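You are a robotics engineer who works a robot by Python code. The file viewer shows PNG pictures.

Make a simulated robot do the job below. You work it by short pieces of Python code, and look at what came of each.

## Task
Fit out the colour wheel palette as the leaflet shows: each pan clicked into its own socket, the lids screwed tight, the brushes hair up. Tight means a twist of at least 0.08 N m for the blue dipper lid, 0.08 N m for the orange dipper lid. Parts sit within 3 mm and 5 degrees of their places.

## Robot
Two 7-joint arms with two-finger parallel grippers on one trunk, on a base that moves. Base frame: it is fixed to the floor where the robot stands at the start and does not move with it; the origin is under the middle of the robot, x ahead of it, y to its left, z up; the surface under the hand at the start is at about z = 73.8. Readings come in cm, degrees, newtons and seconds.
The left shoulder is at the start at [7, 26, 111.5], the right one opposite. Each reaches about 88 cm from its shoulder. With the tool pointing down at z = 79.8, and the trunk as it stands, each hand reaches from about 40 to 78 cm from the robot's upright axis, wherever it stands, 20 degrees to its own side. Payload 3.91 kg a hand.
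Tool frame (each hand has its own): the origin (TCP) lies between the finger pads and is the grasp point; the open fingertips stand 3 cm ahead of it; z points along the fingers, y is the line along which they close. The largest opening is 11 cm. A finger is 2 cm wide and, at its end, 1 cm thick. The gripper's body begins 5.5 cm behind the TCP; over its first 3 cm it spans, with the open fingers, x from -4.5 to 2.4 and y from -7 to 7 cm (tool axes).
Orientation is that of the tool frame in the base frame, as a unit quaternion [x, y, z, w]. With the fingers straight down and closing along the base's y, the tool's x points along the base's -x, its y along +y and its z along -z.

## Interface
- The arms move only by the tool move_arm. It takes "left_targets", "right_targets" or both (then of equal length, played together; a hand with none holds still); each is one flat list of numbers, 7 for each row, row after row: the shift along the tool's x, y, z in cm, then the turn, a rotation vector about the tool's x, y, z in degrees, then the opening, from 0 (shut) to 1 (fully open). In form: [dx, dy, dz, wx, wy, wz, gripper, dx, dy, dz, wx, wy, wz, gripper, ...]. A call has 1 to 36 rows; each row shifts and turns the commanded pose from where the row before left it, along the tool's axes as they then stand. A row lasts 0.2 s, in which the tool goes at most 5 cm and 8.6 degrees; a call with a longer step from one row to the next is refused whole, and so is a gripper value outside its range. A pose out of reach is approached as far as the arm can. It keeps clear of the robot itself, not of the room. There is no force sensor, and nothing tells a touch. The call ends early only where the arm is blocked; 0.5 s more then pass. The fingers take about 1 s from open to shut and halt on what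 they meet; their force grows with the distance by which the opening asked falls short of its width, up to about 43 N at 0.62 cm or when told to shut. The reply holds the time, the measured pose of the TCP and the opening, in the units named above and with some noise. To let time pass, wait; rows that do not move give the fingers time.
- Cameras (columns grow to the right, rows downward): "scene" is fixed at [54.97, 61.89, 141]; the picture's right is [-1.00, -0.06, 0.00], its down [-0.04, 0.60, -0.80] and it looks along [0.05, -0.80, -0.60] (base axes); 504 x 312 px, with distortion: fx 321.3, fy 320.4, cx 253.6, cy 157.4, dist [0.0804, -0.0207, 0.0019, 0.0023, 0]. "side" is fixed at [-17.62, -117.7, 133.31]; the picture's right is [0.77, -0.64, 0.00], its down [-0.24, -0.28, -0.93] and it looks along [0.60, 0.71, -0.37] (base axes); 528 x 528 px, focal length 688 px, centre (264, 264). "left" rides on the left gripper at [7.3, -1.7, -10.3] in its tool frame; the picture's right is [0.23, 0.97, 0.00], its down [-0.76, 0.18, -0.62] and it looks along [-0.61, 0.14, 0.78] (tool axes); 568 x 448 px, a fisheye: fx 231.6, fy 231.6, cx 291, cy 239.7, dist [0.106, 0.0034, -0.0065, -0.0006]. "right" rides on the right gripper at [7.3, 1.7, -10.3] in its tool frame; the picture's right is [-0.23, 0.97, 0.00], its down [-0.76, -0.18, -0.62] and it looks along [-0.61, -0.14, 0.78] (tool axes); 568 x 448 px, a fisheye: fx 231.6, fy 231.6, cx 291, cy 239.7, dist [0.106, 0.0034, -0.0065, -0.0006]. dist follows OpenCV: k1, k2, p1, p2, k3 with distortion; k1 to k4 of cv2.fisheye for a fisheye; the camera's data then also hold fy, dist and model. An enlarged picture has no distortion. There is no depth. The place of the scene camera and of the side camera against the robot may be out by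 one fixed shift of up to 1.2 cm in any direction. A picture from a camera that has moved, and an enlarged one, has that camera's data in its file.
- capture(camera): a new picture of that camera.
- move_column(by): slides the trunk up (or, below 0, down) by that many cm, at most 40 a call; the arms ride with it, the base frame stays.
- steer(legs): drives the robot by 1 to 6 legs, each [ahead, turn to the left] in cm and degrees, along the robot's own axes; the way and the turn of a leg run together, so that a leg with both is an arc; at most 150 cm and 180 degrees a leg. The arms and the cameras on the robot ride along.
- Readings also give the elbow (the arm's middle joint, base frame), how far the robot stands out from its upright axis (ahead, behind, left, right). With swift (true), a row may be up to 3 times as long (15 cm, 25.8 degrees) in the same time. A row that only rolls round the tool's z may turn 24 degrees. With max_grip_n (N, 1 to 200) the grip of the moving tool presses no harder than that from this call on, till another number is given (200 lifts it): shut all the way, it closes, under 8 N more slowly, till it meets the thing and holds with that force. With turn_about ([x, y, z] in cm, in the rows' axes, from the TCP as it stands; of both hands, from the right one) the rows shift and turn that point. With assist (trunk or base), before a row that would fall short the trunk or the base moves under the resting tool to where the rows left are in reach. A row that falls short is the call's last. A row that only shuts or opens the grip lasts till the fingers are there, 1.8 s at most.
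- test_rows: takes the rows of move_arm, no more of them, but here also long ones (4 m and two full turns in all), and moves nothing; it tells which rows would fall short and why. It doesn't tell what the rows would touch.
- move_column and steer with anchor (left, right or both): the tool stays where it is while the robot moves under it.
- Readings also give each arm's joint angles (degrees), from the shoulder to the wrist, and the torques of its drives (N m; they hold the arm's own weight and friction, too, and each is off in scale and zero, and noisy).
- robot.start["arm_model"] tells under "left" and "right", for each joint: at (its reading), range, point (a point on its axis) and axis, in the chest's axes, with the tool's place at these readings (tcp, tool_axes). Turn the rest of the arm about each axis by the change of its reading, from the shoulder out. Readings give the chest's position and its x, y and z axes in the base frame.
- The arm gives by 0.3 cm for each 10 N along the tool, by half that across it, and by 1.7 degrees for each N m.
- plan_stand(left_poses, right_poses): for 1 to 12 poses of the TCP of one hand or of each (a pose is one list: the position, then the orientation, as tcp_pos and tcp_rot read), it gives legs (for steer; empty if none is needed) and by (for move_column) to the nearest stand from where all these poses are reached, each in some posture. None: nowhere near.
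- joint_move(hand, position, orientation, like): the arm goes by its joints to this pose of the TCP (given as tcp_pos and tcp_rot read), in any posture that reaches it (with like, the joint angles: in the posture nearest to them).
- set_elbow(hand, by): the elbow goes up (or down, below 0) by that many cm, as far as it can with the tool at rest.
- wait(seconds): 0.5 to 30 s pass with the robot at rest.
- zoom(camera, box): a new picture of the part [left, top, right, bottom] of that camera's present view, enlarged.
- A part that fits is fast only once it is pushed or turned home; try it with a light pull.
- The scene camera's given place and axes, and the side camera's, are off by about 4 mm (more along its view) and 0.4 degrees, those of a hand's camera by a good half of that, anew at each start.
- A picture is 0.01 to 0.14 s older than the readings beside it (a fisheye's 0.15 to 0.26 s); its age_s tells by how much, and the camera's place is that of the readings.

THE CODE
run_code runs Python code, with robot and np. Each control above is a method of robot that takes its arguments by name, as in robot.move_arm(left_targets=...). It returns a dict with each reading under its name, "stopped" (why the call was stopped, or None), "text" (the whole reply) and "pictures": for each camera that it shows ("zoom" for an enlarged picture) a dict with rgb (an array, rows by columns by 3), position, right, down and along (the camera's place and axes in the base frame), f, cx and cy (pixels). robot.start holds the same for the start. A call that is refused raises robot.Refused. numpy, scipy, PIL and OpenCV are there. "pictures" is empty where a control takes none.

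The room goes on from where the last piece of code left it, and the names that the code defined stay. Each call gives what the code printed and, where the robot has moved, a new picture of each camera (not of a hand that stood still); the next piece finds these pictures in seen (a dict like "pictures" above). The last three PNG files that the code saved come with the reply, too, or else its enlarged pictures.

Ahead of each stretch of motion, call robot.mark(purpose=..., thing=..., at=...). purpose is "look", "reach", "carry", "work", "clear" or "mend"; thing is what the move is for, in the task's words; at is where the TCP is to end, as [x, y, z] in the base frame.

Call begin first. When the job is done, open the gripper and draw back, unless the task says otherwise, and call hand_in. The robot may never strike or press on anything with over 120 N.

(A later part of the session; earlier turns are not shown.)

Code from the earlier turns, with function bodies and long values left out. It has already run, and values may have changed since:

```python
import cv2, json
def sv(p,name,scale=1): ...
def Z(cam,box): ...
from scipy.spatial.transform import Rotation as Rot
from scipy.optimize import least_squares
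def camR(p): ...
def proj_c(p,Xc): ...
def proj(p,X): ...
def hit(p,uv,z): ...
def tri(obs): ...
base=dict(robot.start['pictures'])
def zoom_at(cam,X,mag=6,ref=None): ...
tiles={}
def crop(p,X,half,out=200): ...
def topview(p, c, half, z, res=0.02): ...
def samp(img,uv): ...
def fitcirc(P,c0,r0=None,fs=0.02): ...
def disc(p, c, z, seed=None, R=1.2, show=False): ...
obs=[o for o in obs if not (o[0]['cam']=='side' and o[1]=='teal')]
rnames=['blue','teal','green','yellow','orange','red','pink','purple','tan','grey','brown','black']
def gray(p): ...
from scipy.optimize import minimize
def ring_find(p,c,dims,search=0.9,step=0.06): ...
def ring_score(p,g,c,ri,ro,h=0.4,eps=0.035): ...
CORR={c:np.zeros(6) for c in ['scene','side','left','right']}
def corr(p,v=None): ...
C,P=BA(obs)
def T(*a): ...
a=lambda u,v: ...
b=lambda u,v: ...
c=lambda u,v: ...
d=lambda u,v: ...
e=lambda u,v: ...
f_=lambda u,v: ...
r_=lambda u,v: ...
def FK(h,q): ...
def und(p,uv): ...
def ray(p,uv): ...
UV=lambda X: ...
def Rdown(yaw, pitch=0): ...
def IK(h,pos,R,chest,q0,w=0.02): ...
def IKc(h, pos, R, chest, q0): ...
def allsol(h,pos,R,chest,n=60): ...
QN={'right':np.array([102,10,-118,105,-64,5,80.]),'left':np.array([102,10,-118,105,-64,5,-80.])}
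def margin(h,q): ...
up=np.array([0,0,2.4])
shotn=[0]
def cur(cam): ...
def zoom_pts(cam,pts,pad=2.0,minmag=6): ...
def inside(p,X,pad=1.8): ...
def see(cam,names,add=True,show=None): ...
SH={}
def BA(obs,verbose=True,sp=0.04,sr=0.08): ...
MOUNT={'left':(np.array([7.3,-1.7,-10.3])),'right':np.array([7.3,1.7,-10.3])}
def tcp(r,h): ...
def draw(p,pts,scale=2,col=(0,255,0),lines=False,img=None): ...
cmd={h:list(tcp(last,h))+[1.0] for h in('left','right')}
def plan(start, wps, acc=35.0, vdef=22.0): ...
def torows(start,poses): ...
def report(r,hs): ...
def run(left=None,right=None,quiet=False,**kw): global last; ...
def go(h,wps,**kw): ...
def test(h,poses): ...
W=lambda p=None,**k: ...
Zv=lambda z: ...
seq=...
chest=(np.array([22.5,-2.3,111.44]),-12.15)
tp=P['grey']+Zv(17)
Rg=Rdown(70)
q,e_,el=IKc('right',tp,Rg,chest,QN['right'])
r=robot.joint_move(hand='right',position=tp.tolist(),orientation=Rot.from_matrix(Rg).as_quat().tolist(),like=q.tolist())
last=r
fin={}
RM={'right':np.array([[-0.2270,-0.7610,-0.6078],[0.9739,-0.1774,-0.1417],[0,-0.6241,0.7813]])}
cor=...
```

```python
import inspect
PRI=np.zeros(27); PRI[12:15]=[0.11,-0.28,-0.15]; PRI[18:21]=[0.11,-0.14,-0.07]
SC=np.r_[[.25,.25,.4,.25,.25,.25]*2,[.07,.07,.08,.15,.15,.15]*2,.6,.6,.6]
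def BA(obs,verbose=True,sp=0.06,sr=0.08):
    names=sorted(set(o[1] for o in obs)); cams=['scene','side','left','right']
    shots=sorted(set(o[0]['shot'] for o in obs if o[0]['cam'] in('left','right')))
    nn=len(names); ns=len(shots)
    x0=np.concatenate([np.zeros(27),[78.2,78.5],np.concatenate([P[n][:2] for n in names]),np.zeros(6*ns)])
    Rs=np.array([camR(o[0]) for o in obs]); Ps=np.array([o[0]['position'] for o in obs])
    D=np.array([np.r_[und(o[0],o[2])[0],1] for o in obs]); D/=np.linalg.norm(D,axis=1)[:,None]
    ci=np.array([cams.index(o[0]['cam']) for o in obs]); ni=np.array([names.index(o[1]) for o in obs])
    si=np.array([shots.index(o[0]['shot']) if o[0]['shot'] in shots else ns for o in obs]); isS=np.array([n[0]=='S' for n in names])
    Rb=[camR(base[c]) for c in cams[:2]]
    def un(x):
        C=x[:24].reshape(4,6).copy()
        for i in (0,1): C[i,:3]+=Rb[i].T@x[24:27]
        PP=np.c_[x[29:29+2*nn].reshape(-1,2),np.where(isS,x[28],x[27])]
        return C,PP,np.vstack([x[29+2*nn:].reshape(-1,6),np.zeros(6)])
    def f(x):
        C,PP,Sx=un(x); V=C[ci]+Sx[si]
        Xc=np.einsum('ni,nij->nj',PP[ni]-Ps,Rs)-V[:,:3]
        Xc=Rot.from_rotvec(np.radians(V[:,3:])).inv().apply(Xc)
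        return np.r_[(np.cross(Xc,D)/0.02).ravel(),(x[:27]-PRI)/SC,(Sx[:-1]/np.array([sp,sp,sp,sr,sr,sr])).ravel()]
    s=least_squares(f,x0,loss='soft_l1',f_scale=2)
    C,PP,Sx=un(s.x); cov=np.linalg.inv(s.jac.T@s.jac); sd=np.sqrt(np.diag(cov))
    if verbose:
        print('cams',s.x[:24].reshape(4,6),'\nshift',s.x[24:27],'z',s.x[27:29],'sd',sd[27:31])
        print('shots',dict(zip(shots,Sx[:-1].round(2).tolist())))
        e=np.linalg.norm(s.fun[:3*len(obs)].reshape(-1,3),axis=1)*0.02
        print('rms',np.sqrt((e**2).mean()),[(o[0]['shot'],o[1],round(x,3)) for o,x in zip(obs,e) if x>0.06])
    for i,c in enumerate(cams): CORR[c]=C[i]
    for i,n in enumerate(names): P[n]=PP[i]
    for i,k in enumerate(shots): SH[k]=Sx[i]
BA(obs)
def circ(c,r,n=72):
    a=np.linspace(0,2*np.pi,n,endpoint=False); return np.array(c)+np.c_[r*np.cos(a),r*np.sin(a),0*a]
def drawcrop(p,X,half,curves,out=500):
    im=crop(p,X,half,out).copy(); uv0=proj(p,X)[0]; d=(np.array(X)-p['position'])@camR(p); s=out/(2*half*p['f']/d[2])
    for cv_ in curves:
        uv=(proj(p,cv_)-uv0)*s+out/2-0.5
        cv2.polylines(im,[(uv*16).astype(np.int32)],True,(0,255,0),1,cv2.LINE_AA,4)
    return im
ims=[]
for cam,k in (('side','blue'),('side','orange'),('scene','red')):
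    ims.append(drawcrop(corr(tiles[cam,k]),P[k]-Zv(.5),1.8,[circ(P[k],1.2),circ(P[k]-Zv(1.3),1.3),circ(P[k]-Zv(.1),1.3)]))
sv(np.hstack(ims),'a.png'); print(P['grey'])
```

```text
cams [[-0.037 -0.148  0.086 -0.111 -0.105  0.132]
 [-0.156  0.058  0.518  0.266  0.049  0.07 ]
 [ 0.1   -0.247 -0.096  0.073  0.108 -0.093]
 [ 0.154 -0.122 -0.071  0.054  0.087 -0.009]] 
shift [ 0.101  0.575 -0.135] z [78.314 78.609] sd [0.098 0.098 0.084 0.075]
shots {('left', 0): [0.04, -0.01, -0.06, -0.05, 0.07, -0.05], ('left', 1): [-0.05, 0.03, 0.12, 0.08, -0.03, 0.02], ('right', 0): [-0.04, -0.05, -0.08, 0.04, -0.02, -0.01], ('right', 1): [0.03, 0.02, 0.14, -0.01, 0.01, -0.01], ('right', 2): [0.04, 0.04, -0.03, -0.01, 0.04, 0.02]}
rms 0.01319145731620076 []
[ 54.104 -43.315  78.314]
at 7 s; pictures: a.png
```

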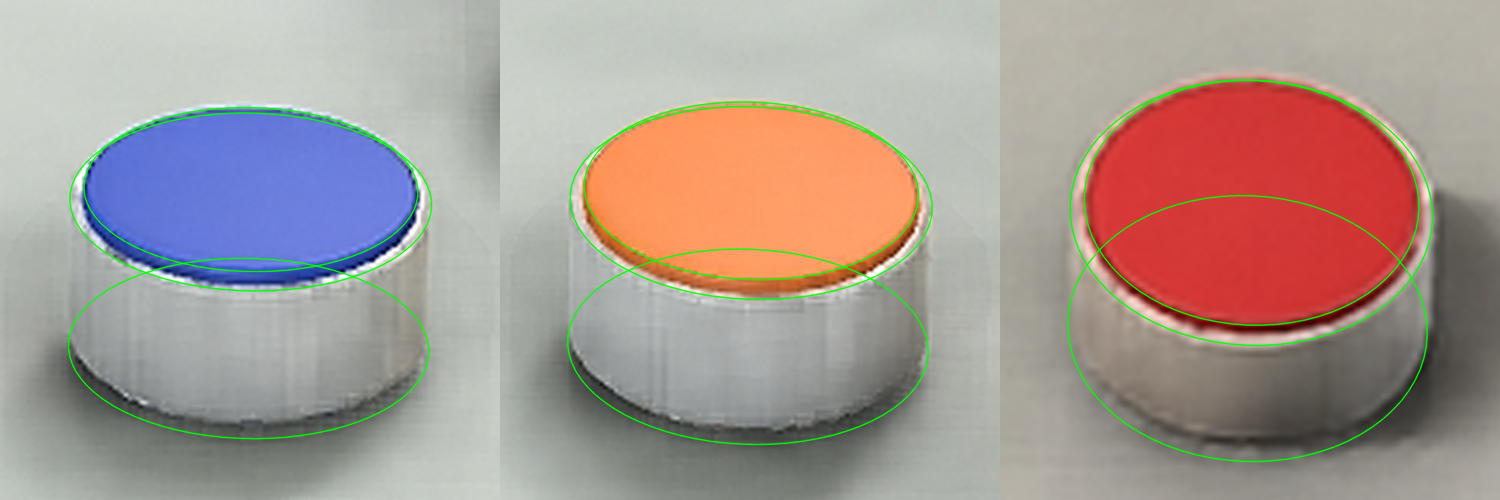

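```python
GZ=2.42   # TCP above the paint's top at the grasp
GO=0.37
robot.mark(purpose='reach',thing='grey pan',at=(P['grey']+Zv(GZ)).tolist())
pr=plan(cmd['right'],[W(P['grey']+Zv(7),g=GO,v=12),W(P['grey']+Zv(GZ),v=7)])
pl=plan(cmd['left'],[W(P['black']+Zv(17),R=Rdown(70),g=GO)])
pr=[cmd['right']]*3+pr
r=run(left=pl,right=pr)
def handview(h,X,pad=3): 
    p=zoom_pts(h,X,pad=pad); return p
def look_tool(h,X,name='a.png'):
    t,R_=cmd[h][0],cmd[h][1]; w=last[h+'_grip_width']/2
    ims=[]
    for cam in (h,'side','scene'):
        p=corr(zoom_pts(cam,X,pad=3.2))
        cs=[np.array([[1,w*s_,3],[-1,w*s_,3],[-1,w*s_,1],[1,w*s_,1]])@R_.T+t for s_ in(-1,1)]
        ims.append(drawcrop(p,X,3.2,cs,520))
    sv(np.hstack(ims),name)
look_tool('right',P['grey'])
```

```text
left t 11.2 tcp [64.83 15.82 95.29] err [ 0.213 -0.096 -0.024] rot [-0.13  0.19  0.05] w 4.1 
   q [127.0, 41.8, -115.5, 140.8, -69.3, 17.6, -91.8] tau [20.59, -4.25, 7.35, -2.28, 0.0, -0.2, -0.17] chest z 111.42
right t 11.2 tcp [ 54.14 -43.39  80.77] err [ 0.036 -0.075  0.036] rot [-0.03 -0.16 -0.2 ] w 4.1 
   q [106.5, 50.6, -125.1, 130.2, -66.1, -6.1, 83.2] tau [15.69, -2.5, 7.9, 0.13, -0.16, 0.13, 0.01] chest z 111.42
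at 11 s; pictures: scene, right, left, side, a.png
```

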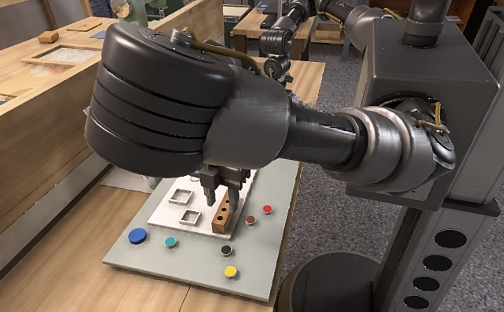

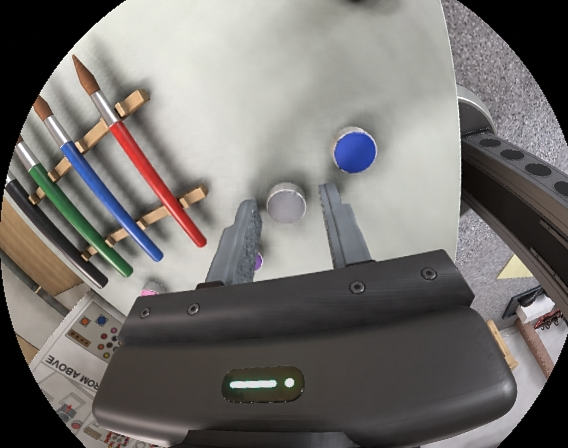

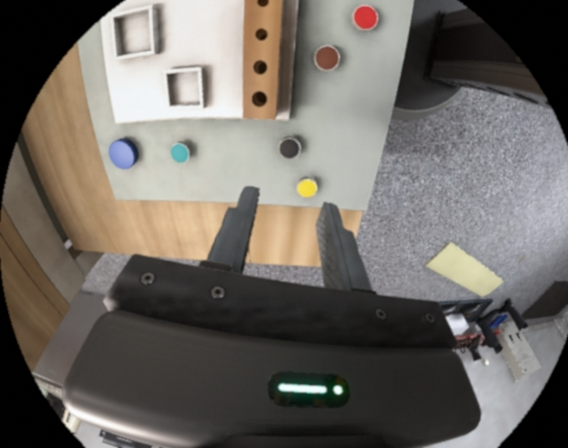

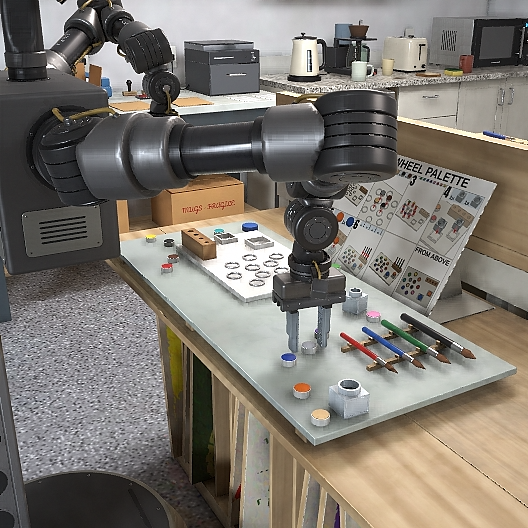

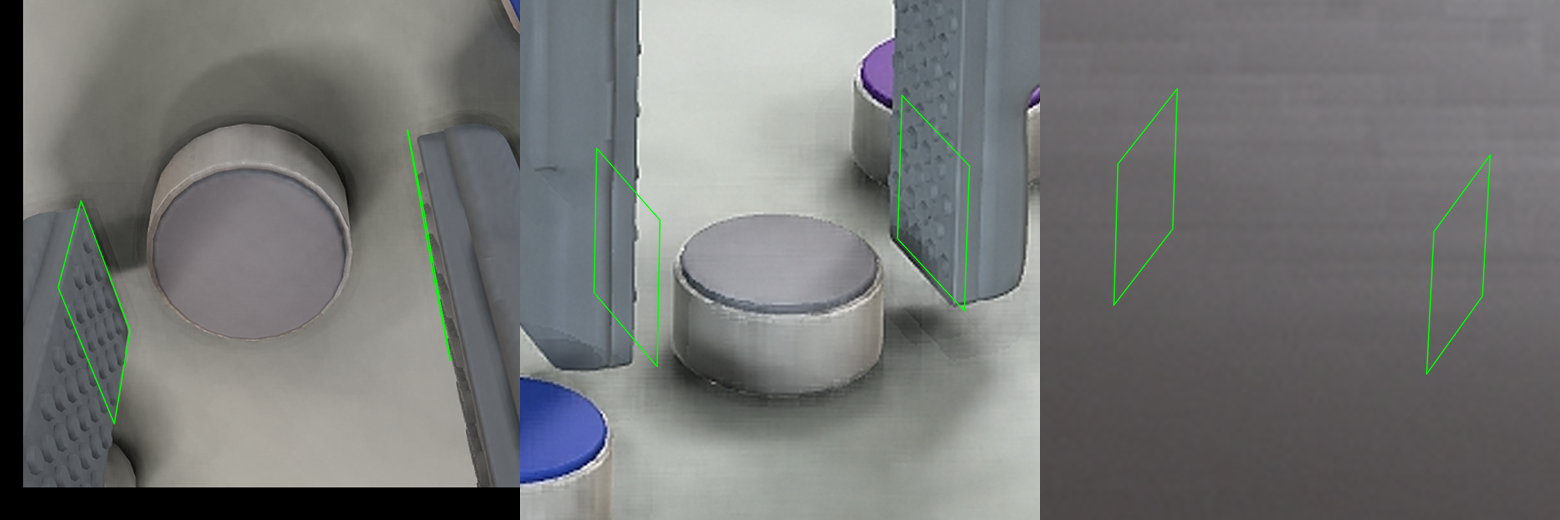

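```python
see('right',['blue','grey']); see('left',['red','brown','black','yellow','teal'])
for h in ('left','right'):
    t,R_=tcp(last,h)
    fin[h,0]=zoom_pts(h,t+R_@np.array([0,0,2.4]),pad=3.0)
sv(fin['right',0],'a.png',2); sv(fin['left',0],'b.png',2)
```

```text
right blue [ 0.195 -0.076] (np.float64(1.198), np.float64(0.99)) 
right grey [ 0.121 -0.065] (np.float64(1.154), np.float64(0.72)) 
left red [0.228 0.139] (np.float64(1.197), np.float64(1.0)) 
left brown [0.197 0.114] (np.float64(1.191), np.float64(1.0)) 
left black [0.15  0.025] (np.float64(1.199), np.float64(0.93)) 
left yellow [ 0.147 -0.03 ] (np.float64(1.207), np.float64(1.0)) 
left teal [0.056 0.027] (np.float64(1.178), np.float64(1.0))
at 11 s; pictures: a.png, b.png
```

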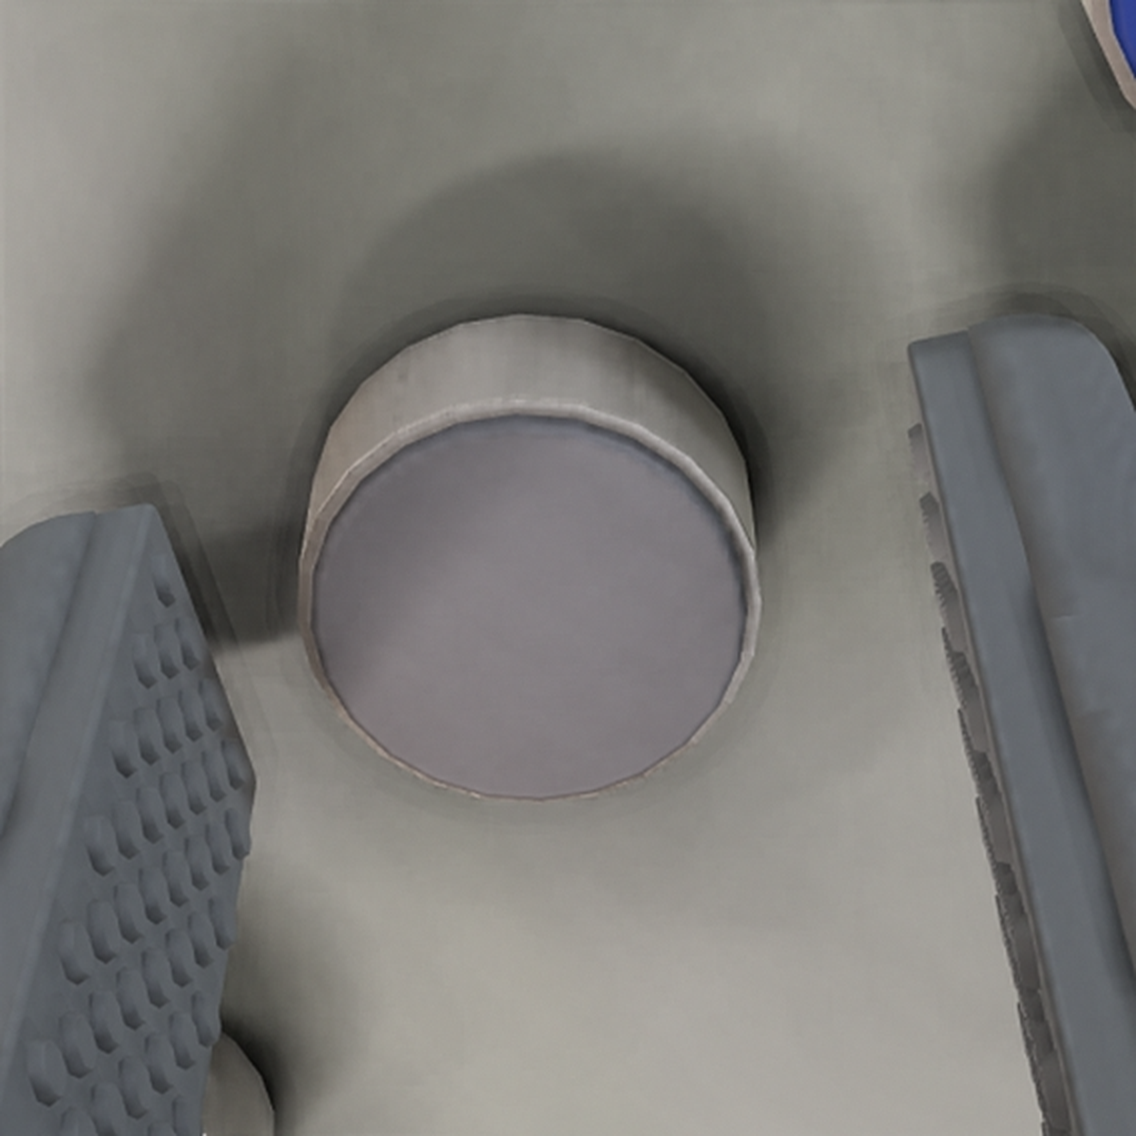

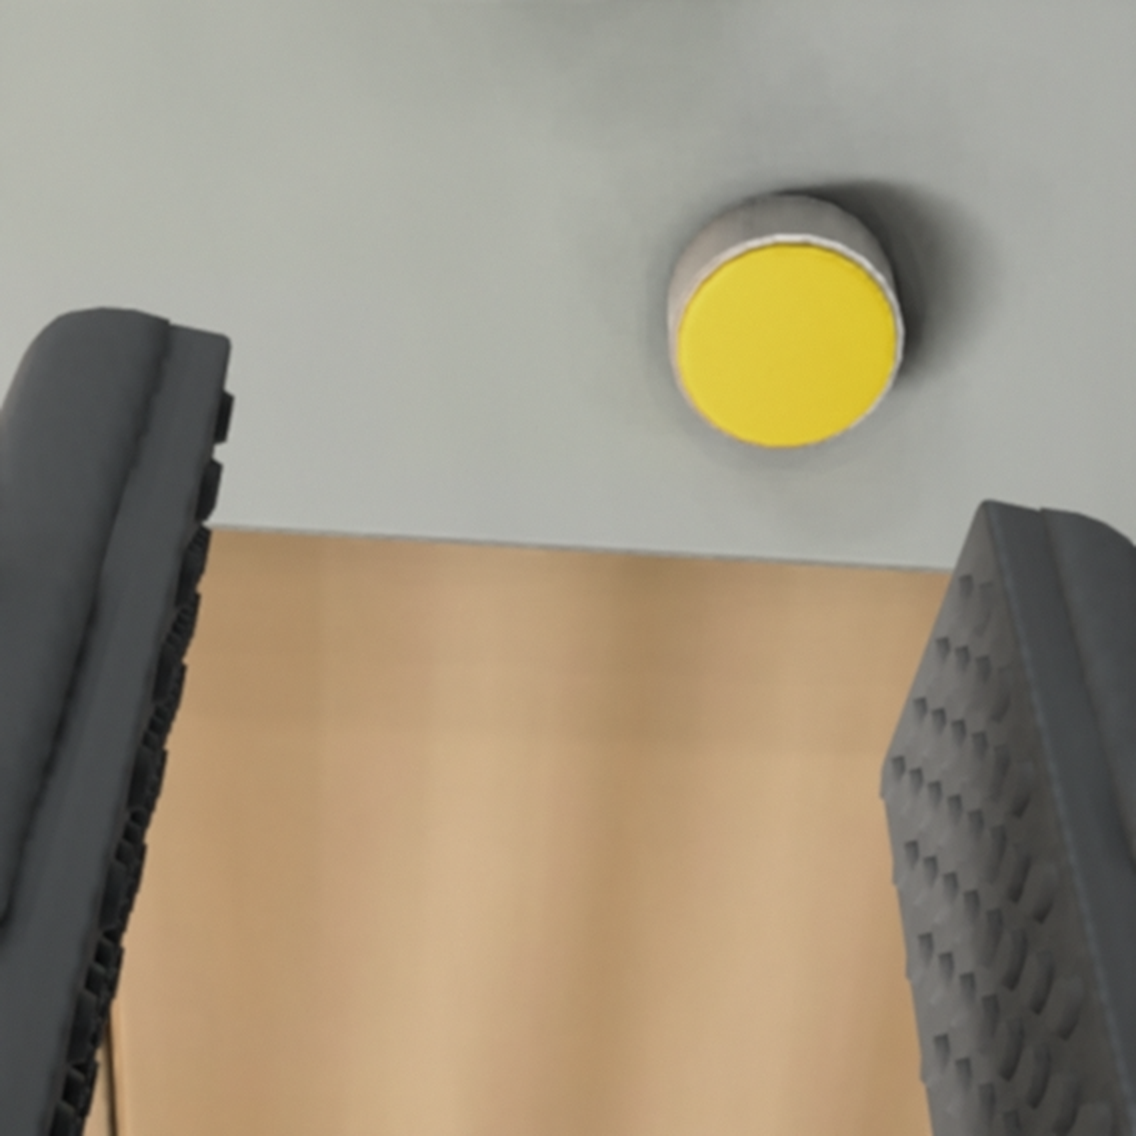

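```python
cor2={'right':{(-1,1):(152,502),(-1,-1):(257,778),(1,1):(908,344)},'left':{(-1,1):(231,337),(1,1):(985,499),(1,-1):(881,774)}}
TCAM={}
for h in cor:
    def f(v):
        Rm=RM[h]@Rot.from_rotvec(np.radians(v[5:8])).as_matrix()
        o=[]
        for (sy,sx),uv in cor[h].items():
            if sx==-1 and sy==(1 if h=='right' else -1): continue
            o+=list(proj_c(fin[h,sy],(np.array([sx*v[3],sy*(5.5+v[4]),3])-v[:3])@Rm)[0]-np.array(uv)/1.5)
        for (sy,sx),uv in cor2[h].items():
            o+=list(proj_c(fin[h,0],(np.array([sx*v[3],sy*(2.05+v[4]),3])-v[:3])@Rm)[0]-np.array(uv)/2)
        return np.r_[o,(v[5:8]-CORR[h][3:])/0.1]
    s=least_squares(f,np.r_[MOUNT[h],1,0.05,0,0,0]); print(h,s.x,np.round(s.fun,1),'corr in cam',RM[h].T@(s.x[:3]-MOUNT[h]))
    TCAM[h]=s.x[:3]
    i=12 if h=='left' else 18; PRI[i:i+3]=RM[h].T@(s.x[:3]-MOUNT[h])
BA(obs)
for h in cor: print(h,MOUNT[h]+RM[h]@CORR[h][:3])
F0=np.diag([-1.,1,-1])
def toolcam(h,p):
    # the picture's camera in a frame at the TCP with z up (x = -tool x)
    q=dict(p); q['position']=F0@TCAM[h]
    q['right'],q['down'],q['along']=(F0@RM[h]@Rot.from_rotvec(np.radians(CORR[h][3:])).as_matrix()).T
    return q
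def disc2(p,c,z,R=1.19):
    # gradient-based fit of the paint's edge (works for the grey pan too)
    img=cv2.GaussianBlur(np.asarray(p['rgb']).astype(np.float32),(0,0),0.8); c=np.array(c[:2],float)
    c1,r1,_,fr,_=disc(p,c,z,seed=1); c=c1[:2]
    a=np.linspace(0,2*np.pi,120,endpoint=False)
    for it in range(2):
        rr=np.arange(r1-0.2,r1+0.12,0.004)
        Pp=np.stack([c[0]+np.cos(a)[:,None]*rr,c[1]+np.sin(a)[:,None]*rr,np.full((120,len(rr)),z)],-1)
        S_=samp(img,proj(p,Pp.reshape(-1,3)).reshape(120,-1,2))
        G=np.linalg.norm(S_[:,4:]-S_[:,:-4],axis=2)
        E=np.array([Pp[j,2+G[j].argmax()] for j in range(120)])
        v,med,fr=fitcirc(E,c,fs=0.015); c=v[:2]; r1=v[2]
    return np.array([c[0],c[1],z]),r1,fr
q=toolcam('right',fin['right',0]); print(disc(q,[0,0],-GZ,seed=1)[:4],disc2(q,[0,0],-GZ))
print(P['grey'],cmd['right'][0])
```

```text
right [  7.491   1.838 -10.43    0.968   0.09    0.049   0.108  -0.026] [ 0.5  0.4 -0.2 -1.1  0.3  0.   0.4  0.2 -0.5  1.2 -0.5 -0.9 -0.   0.2 -0.2] corr in cam [ 0.091 -0.089 -0.237]
left [  7.716  -1.703 -10.389   0.965   0.09    0.09    0.146  -0.178] [ 0.1  0.9  1.6 -0.4 -1.3  0.6 -0.3  0.  -0.8 -0.1  0.7 -0.9  0.2  0.4 -0.9] corr in cam [ 0.092 -0.262 -0.323]
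cams [[-0.072 -0.108 -0.08  -0.104 -0.104  0.139]
 [-0.127  0.084  0.286  0.269  0.051  0.071]
 [ 0.139 -0.144 -0.243  0.074  0.132 -0.077]
 [ 0.168 -0.062 -0.187  0.043  0.08  -0.01 ]] 
shift [ 0.129  0.621 -0.077] z [78.333 78.629] sd [0.08  0.08  0.058 0.054]
shots {('left', 0): [0.05, -0.02, -0.0, -0.04, 0.07, -0.05], ('left', 1): [-0.04, 0.03, 0.22, 0.08, -0.06, 0.01], ('left', 3): [0.02, 0.06, -0.07, -0.01, 0.02, 0.02], ('right', 0): [-0.04, -0.04, -0.04, 0.05, -0.02, -0.01], ('right', 1): [0.01, 0.04, 0.18, -0.03, 0.0, -0.01], ('right', 2): [0.01, 0.03, 0.01, -0.02, 0.01, 0.0], ('right', 3): [0.09, -0.02, -0.05, 0.01, 0.03, 0.02]}
rms 0.013243052488658983 []
right [  7.423   1.901 -10.407]
left [  7.588  -1.624 -10.4  ]
(array([-0.073, -0.182, -2.42 ]), np.float64(1.1738170138915485), np.float64(0.012309162413108088), np.float64(0.7166666666666667)) (array([-0.104, -0.171, -2.42 ]), np.float64(1.2274347118707898), np.float64(0.7666666666666667))
[ 54.148 -43.317  78.333] [ 54.104 -43.315  80.734]
at 11 s; pictures: none, as the robot has not moved
```

```python
def grip(h,g,**kw):
    return run(**{h:[[cmd[h][0],cmd[h][1],g]]},**kw)
def inhand(h,z=None,show=None,R=1.19):
    z=-GZ if z is None else z
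    t,R_=cmd[h][0],cmd[h][1]
    p=zoom_pts(h,t+R_@np.array([0,0,-z]),pad=2.2); q=toolcam(h,p)
    a=disc(q,[0,0],z,seed=1,R=R)
    if show: sv(drawcrop(q,a[0],2.2,[circ(a[0],a[1])],600),show)
    return a[0],a[1],a[3],p
grip('right',0.0)
c,rr,fr,pg=inhand('right'); print(c,rr,fr)
HOV=lambda n:P['S'+n]+Zv(0.6+1.18+GZ)
robot.mark(purpose='carry',thing='grey pan',at=(HOV('grey')-Zv(1)).tolist())
off=Rdown(70)@F0@np.array([c[0],c[1],0])
tgt=HOV('grey')-off
go('right',[W(cmd['right'][0]+Zv(6.5),b=4,v=15),W(tgt+Zv(4.4),b=3.5),W(tgt,v=8)])
c,rr,fr,pg2=inhand('right',show='b.png'); print(c,rr,fr)
sv(zoom_pts('right',P['Sgrey'],pad=7),'a.png',2)
```

```text
right t 12.0 tcp [ 54.15 -43.41  80.76] err [ 0.046 -0.095  0.026] rot [-0.03 -0.16 -0.2 ] w 2.39 
   q [106.4, 50.6, -125.1, 130.1, -66.1, -6.1, 83.2] tau [15.73, -2.09, 7.8, 0.2, -0.18, 0.15, -0.07] chest z 111.42
[ 0.347  0.087 -2.42 ] 0.8874493002796706 0.45
right t 15.1 tcp [ 68.08 -14.99  82.86] err [0.174 0.237 0.031] rot [-0.03 -0.16 -0.2 ] w 2.39 
   q [102.7, 2.2, -113.5, 100.8, -65.0, 8.1, 105.9] tau [20.19, 0.93, 8.32, -1.83, -0.02, 0.09, -0.1] chest z 111.59
[-0.01  -0.003 -2.42 ] 1.1751877188610433 0.4803921568627451
at 15 s; pictures: scene, right, side, b.png, a.png
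```

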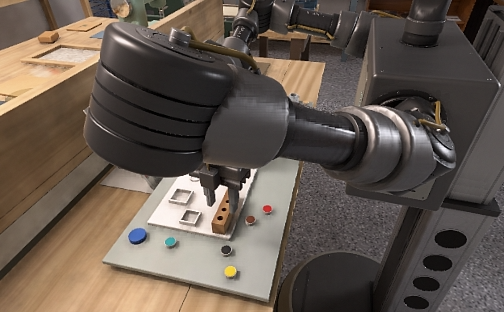

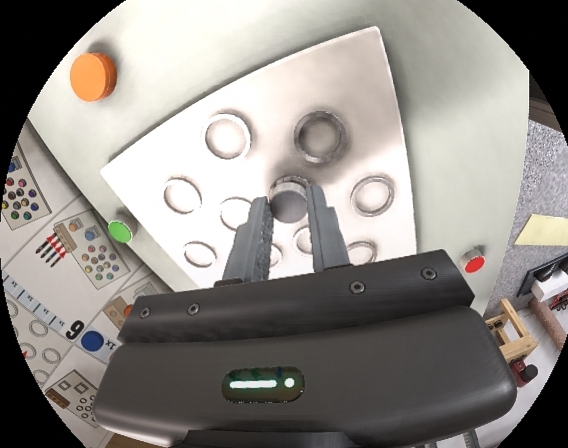

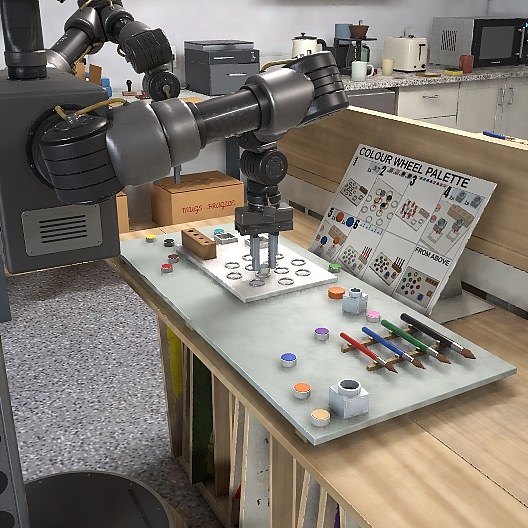

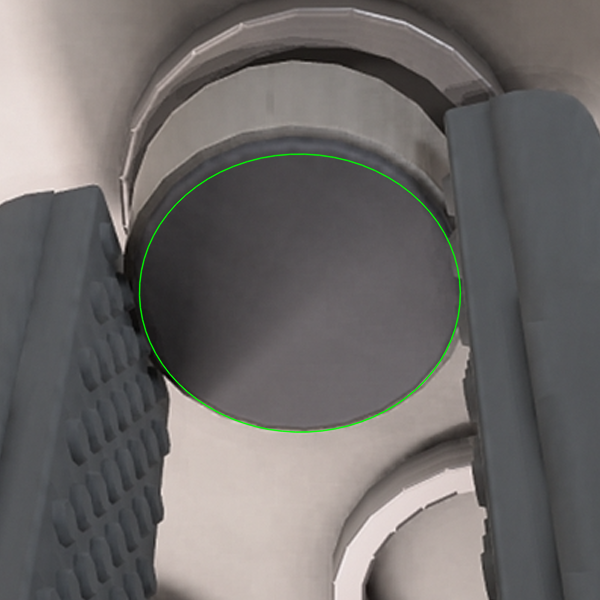

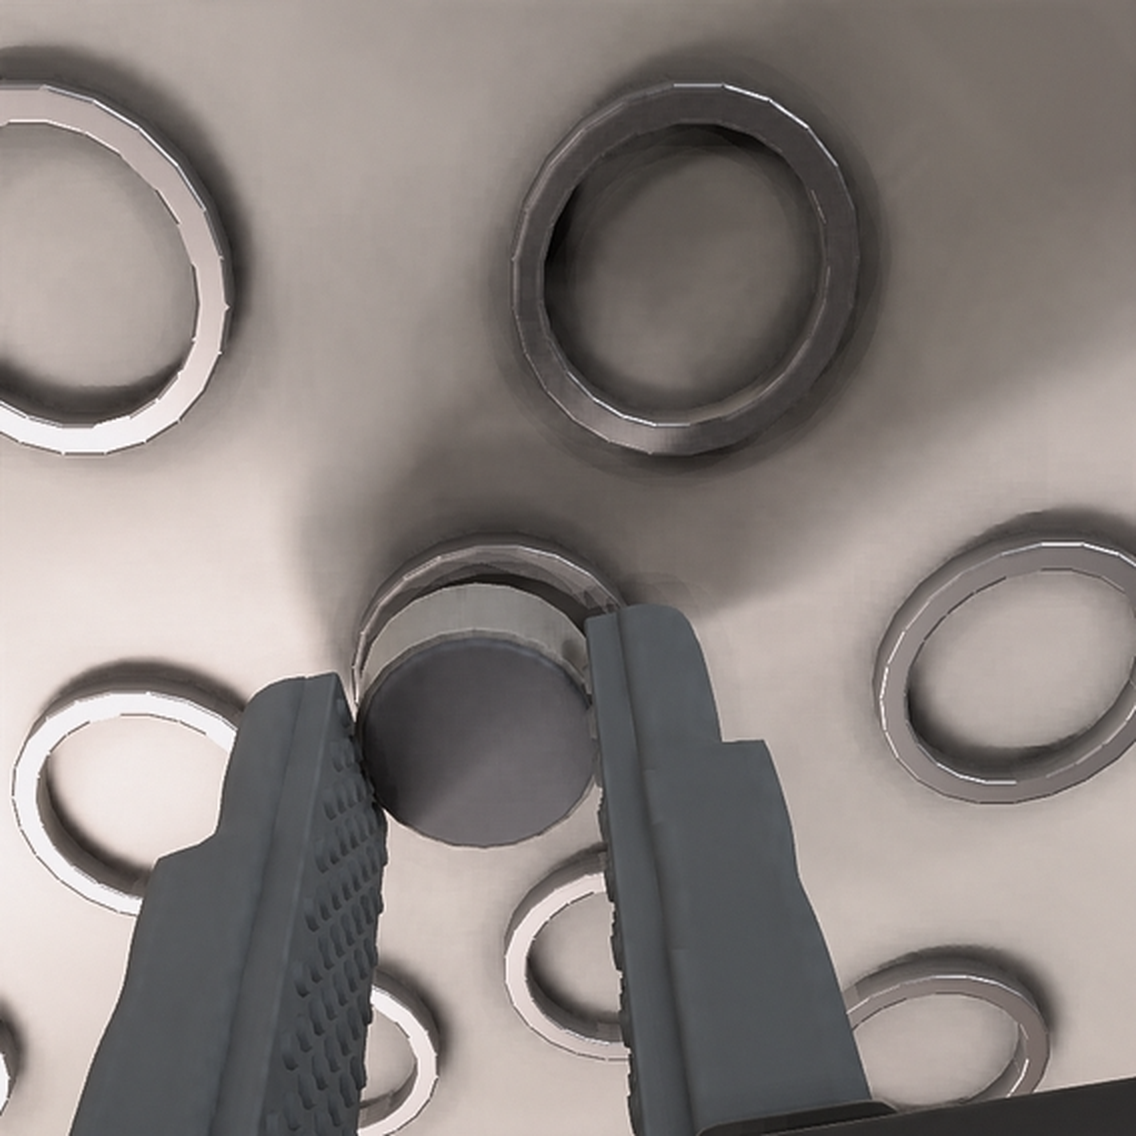

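```python
placed={}
def handcam(h,p,t,R_):
    q=dict(p); q['position']=t+R_@TCAM[h]
    q['right'],q['down'],q['along']=(R_@RM[h]@Rot.from_rotvec(np.radians(CORR[h][3:])).as_matrix()).T
    return q
def occl(h,X,t,R_,w,held=1.35):
    # is the point hidden by the fingers, the held part or the palm?
    Xt=(np.atleast_2d(X)-t)@R_; c=TCAM[h]; hid=np.zeros(len(Xt),bool)
    for z in np.arange(-5.5,3.9,0.25):
        Y=c+(Xt-c)*((z-c[2])/(Xt[:,2]-c[2]))[:,None]
        if z<=3.1: hid|=(np.abs(Y[:,0])<1.25)&(np.abs(Y[:,1])>w/2-0.2)&(np.abs(Y[:,1])<w/2+(1.3 if z>0.3 else 1.9))
        if held and z>2.1: hid|=np.hypot(Y[:,0],Y[:,1])<held+0.15
        if z<-5.4: hid|=(Y[:,0]<2.6)&(np.abs(Y[:,1])<7.2)
    return hid
def ring2(q,c,mask,search=0.35,radii=(1.375,1.655)):
    # polarity-free fit of the ring's top face
    g=cv2.GaussianBlur(np.log(gray(q)+15),(0,0),0.8)
    a=np.linspace(0,2*np.pi,96,endpoint=False); u=np.c_[np.cos(a),np.sin(a),0*a]
    ok=[~mask(c+u*r) for r in radii]
    H,Wd=g.shape
    for k,r in enumerate(radii):
        uv=proj(q,c+u*r); ok[k]&=(uv>8).all(1)&(uv[:,0]<Wd-8)&(uv[:,1]<H-8)
    fr=np.mean(ok)
    if fr<0.55: return None,0,fr
    U=np.vstack([u[o] for o in ok]); Rr=np.concatenate([np.full(o.sum(),r) for o,r in zip(ok,radii)])[:,None]
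    def sc(d,eps):
        C=c+np.r_[d,0]
        return np.mean(np.sqrt(np.abs(samp(g,proj(q,C+U*(Rr+eps)))-samp(g,proj(q,C+U*(Rr-eps))))+0.005))
    gs=np.arange(-search,search+1e-6,0.05)
    s0,d0=max((sc([x,y],0.045),(x,y)) for x in gs for y in gs)
    o=minimize(lambda d:-sc(d,0.03),d0,method='Nelder-Mead',options=dict(xatol=1e-3,fatol=1e-4,initial_simplex=np.array(d0)+np.array([[0,0],[.03,0],[0,.03]])))
    return c+np.r_[o.x,0],-o.fun,fr
SEAT=0.78
def locate(h,held=1.35,skip=(),show=None,verbose=True,names=None):
    t,R_=tcp(last,h); w=last[h+'_grip_width']; ob=[]; ims=[]
    mask=lambda X:occl(h,X,t,R_,w,held)
    for n in (names or rnames):
        if n in skip: continue
        X=P['S'+n]+(Zv(SEAT) if n in placed else 0)
        if n in placed and n=='grey': continue
        if np.mean(mask(circ(X,1.5,24)))>(0.45 if n not in placed else 0.2): continue
        p=zoom_pts(h,X,pad=2.2); q=handcam(h,p,t,R_)
        if not inside(q,X,1.3): continue
        if n in placed:
            X=np.r_[placed[n][:2],X[2]]
            c,rr,med,fr,col=disc(q,X,X[2],seed=1); s=rr
            if fr<0.65 or abs(rr-1.195)>0.05: continue
        else:
            c,s,fr=ring2(q,X,mask)
            if c is None: continue
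        ob.append((n,X,p,proj(q,c)[0],s,fr))
        if show:
            im=topview(q,c,2.2,c[2],0.022)[0].copy()
            for rad in ((1.375,1.655) if n not in placed else (1.2,)): cv2.circle(im,(1592,1592),int(rad/0.022*16),(0,255,0),1,cv2.LINE_AA,4)
            ims.append(im)
    def f(v):
        tt=t+v[:3]; RR=Rot.from_rotvec(np.radians(v[3:])).as_matrix()@R_
        o=[(hit(handcam(h,p,tt,RR),uv,X[2])[0]-X)[:2]/(0.015 if n not in placed else 0.03) for n,X,p,uv,s,fr in ob]
        return np.r_[np.ravel(o),v[:3]/0.15,v[3:]/0.1]
    s=least_squares(f,np.zeros(6),loss='soft_l1',f_scale=1.5)
    if verbose: print('locate',s.x,{o[0]:round(float(np.linalg.norm(s.fun[2*i:2*i+2])),1) for i,o in enumerate(ob)})
    if show and ims: sv(np.hstack(ims),show)
    return t+s.x[:3],Rot.from_rotvec(np.radians(s.x[3:])).as_matrix()@R_,ob
tt,RR,ob=locate('right',skip=['grey'],show='a.png')
print(tt,tt-P['Sgrey'])
def pancurves(X): return [circ(X,1.19),circ(X-Zv(1.18),1.28),circ(X-Zv(.12),1.3)]
X=tt+RR@np.array([0.09,0,GZ]); print('pan',X,X-P['Sgrey'])
q=handcam('right',pg2,tt,RR); ps=corr(zoom_pts('side',X))
sv(np.hstack([drawcrop(q,X,2.2,pancurves(X)+[circ(P['Sgrey'],1.375),circ(P['Sgrey'],1.655)],750),drawcrop(ps,X-Zv(.8),2.4,pancurves(X)+[circ(P['Sgrey'],1.375),circ(P['Sgrey'],1.655)],750)]),'b.png')
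```

```text
locate [-0.09  -0.117  0.024  0.085 -0.029  0.029] {'blue': 0.6, 'teal': 1.4, 'green': 4.0, 'yellow': 0.8, 'purple': 0.7}
[ 67.99  -15.107  82.884] [ 0.047 -0.237  4.255]
pan [ 67.967 -15.189  80.464] [ 0.024 -0.319  1.835]
at 15 s; pictures: a.png, b.png
```

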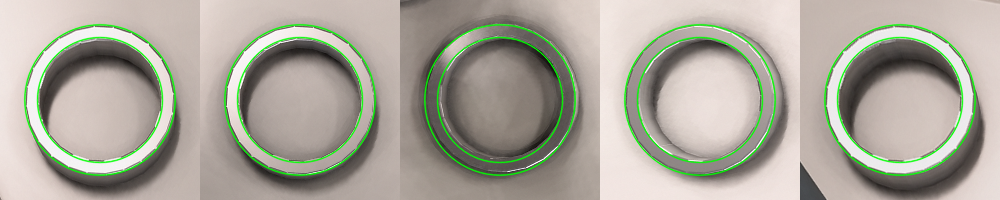

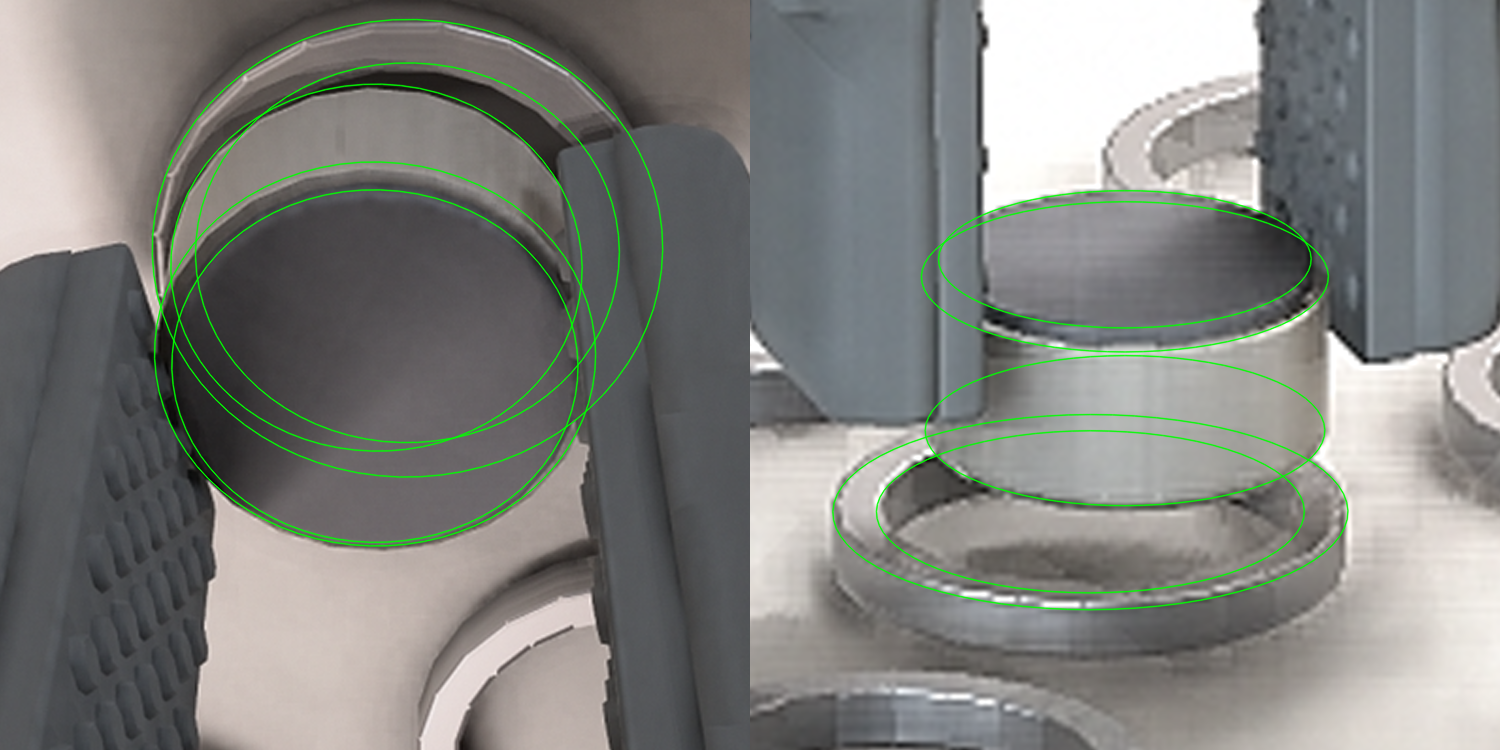

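```python
def force(h,r0,r1):
    q=np.array(r1[h+'_joint angles']); t,R_,pts,axs=FK(h,q)
    J=np.cross(axs,(t-pts)/100)
    d=np.array(r1[h+'_joint torques'])-np.array(r0[h+'_joint torques'])
    F=np.linalg.lstsq(J,d,rcond=None)[0]
    return np.array(r1['chest axes']).T@F   # force that the hand puts on the world
r0=last
robot.mark(purpose='work',thing='grey pan',at=(P['Sgrey']+Zv(SEAT+GZ)).tolist())
d=P['Sgrey']+Zv(SEAT)-X+np.array([-0.005,-0.015,0]); print(d)
p0=cmd['right'][0].copy()
r1=go('right',[W(p0+[d[0],d[1],-0.2],v=2,b=0.15),W(p0+d-Zv(0.25),v=1.5)])
print(force('right',r0,r1))
tt,RR,ob=locate('right',skip=['grey'])
X=tt+RR@np.array([0.07,0,GZ]); print('pan',X,X-P['Sgrey'])
def showseat(h,n,X,tt,RR,name='b.png',cams=('side',)):
    q=handcam(h,zoom_pts(h,X,pad=2.4),tt,RR); cs=pancurves(X)[:2]+[circ(P['S'+n],1.655)]
    sv(np.hstack([drawcrop(q,X,2.2,cs,600)]+[drawcrop(corr(zoom_pts(c,X)),X-Zv(.5),2.4,cs,600) for c in cams]),name)
showseat('right','grey',X,tt,RR)
```

```text
[-0.029  0.304 -1.055]
right t 16.5 tcp [ 67.92 -14.98  81.96] err [ 0.042 -0.057  0.435] rot [ 0.17 -0.44 -0.36] w 2.39 
   q [101.6, 1.6, -113.9, 100.4, -64.8, 6.9, 106.0] tau [16.04, -0.59, 6.23, -0.21, 0.0, 0.66, -0.13] chest z 111.66
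[-3.45   0.704 -8.251]
locate [ 0.004  0.146 -0.017  0.011 -0.045  0.15 ] {'blue': 1.0, 'teal': 0.2, 'green': 3.9, 'yellow': 0.9, 'purple': 0.4}
pan [ 67.92  -14.893  79.522] [-0.023 -0.022  0.893]
at 17 s; pictures: scene, right, side, b.png
```

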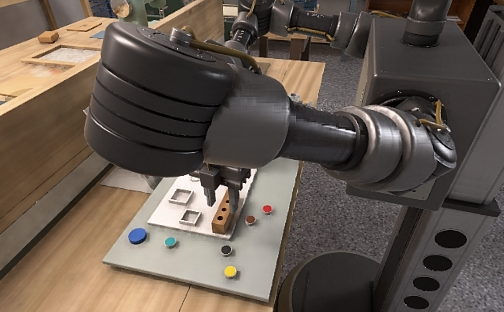

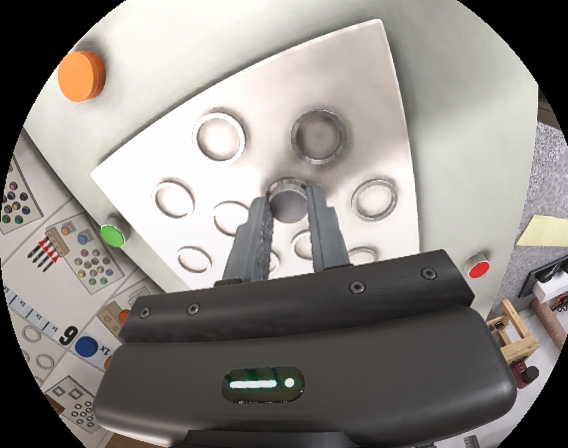

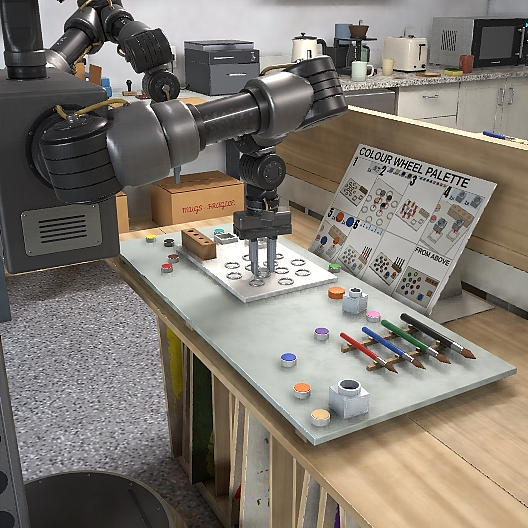

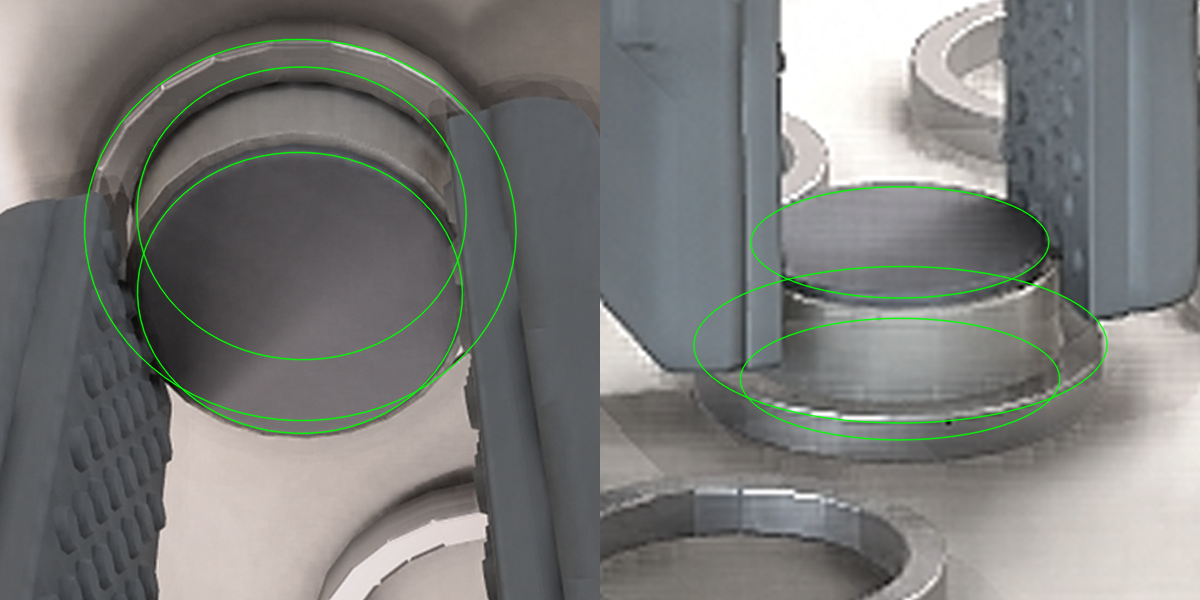

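```python
r2=go('right',[W(cmd['right'][0]-Zv(0.45),v=1.5)])
print(force('right',r0,r2))
tt,RR,ob=locate('right',skip=['grey'])
X=tt+RR@np.array([0.07,0,GZ]); print('pan',X,X-P['Sgrey'])
showseat('right','grey',X,tt,RR)
```

```text
right t 17.5 tcp [ 67.92 -14.98  81.96] err [ 0.042 -0.057  0.885] rot [ 0.17 -0.44 -0.2 ] w 2.39 
   q [101.5, 1.6, -113.9, 100.2, -64.8, 6.9, 105.8] tau [11.39, 0.01, 4.42, 0.06, 0.59, 0.37, -0.11] chest z 111.63
[ -2.05    1.168 -19.534]
locate [ 0.036  0.165 -0.057 -0.006 -0.066  0.069] {'blue': 0.6, 'teal': 1.4, 'green': 2.5, 'yellow': 3.5, 'purple': 0.4}
pan [ 67.954 -14.874  79.482] [ 0.011 -0.003  0.853]
at 18 s; pictures: scene, side, b.png
```

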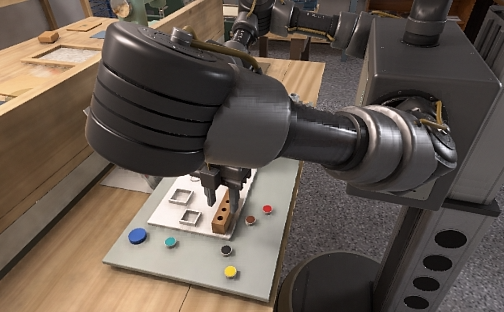

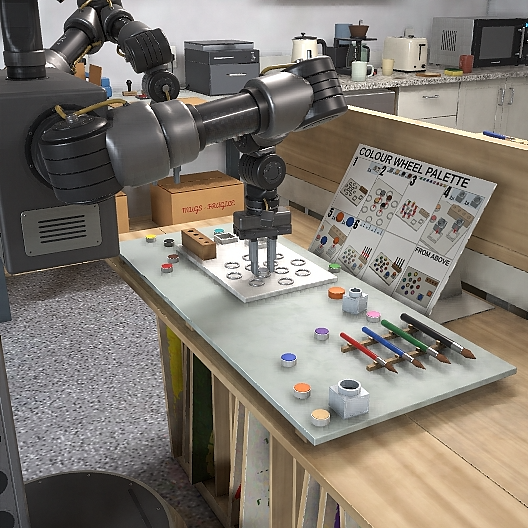

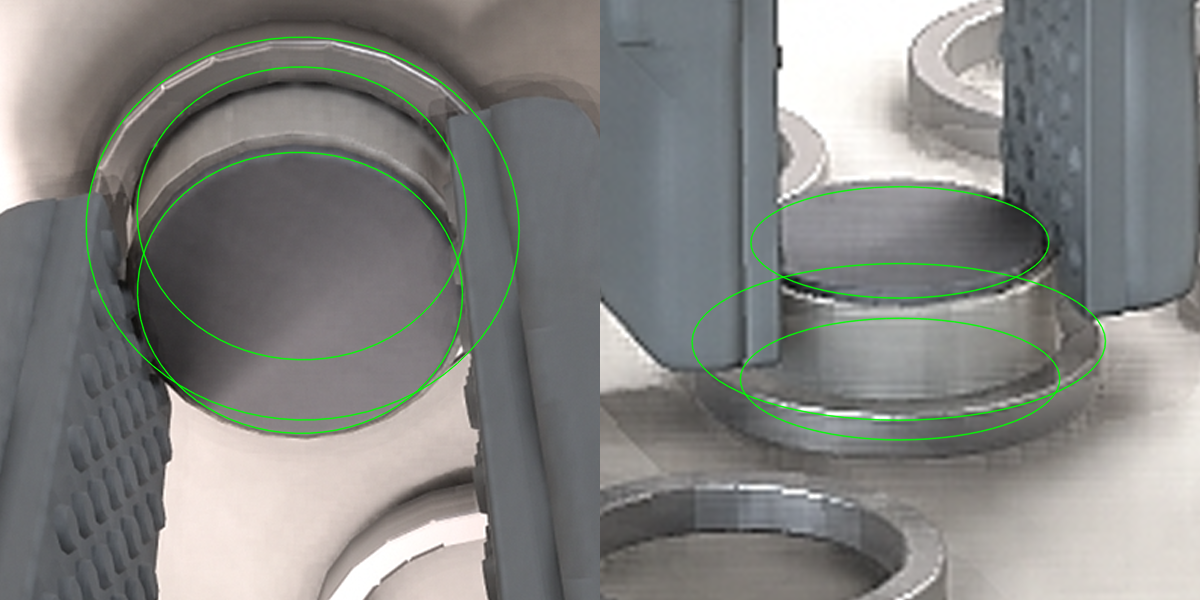

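```python
r3=go('right',[W(cmd['right'][0]+Zv(0.8),v=3)])
print(force('right',r0,r3))
r4=run(right=[cmd['right']]*2+plan(cmd['right'],[W(cmd['right'][0]+Zv(1.2),v=1.5)]),max_grip_n=2)
print(force('right',r0,r4))
tt,RR,ob=locate('right',skip=['grey'],held=0)
showseat('right','grey',P['Sgrey']+Zv(0.85),tt,RR)
```

```text
right t 18.3 tcp [ 67.93 -14.98  81.96] err [ 0.052 -0.057  0.085] rot [ 0.17 -0.44 -0.2 ] w 2.39 
   q [101.6, 1.7, -113.7, 100.5, -65.0, 6.9, 106.1] tau [19.12, 0.94, 8.34, -0.32, -0.12, 0.37, -0.05] chest z 111.57
[-3.683 -0.49   0.346]
right t 20.2 tcp [ 67.86 -15.03  83.13] err [-0.018 -0.107  0.055] rot [-0.07  0.09 -0.36] w 2.53 
   q [102.6, 2.0, -112.8, 100.7, -65.8, 8.6, 106.1] tau [21.18, 1.47, 8.95, -1.17, -0.2, 0.18, -0.07] chest z 111.6
[-1.981 -1.052  3.939]
locate [-0.016  0.147 -0.12   0.058  0.131 -0.006] {'blue': 0.5, 'teal': 0.8, 'green': 5.1, 'yellow': 20.2, 'purple': 1.8}
at 20 s; pictures: scene, right, side, b.png
```

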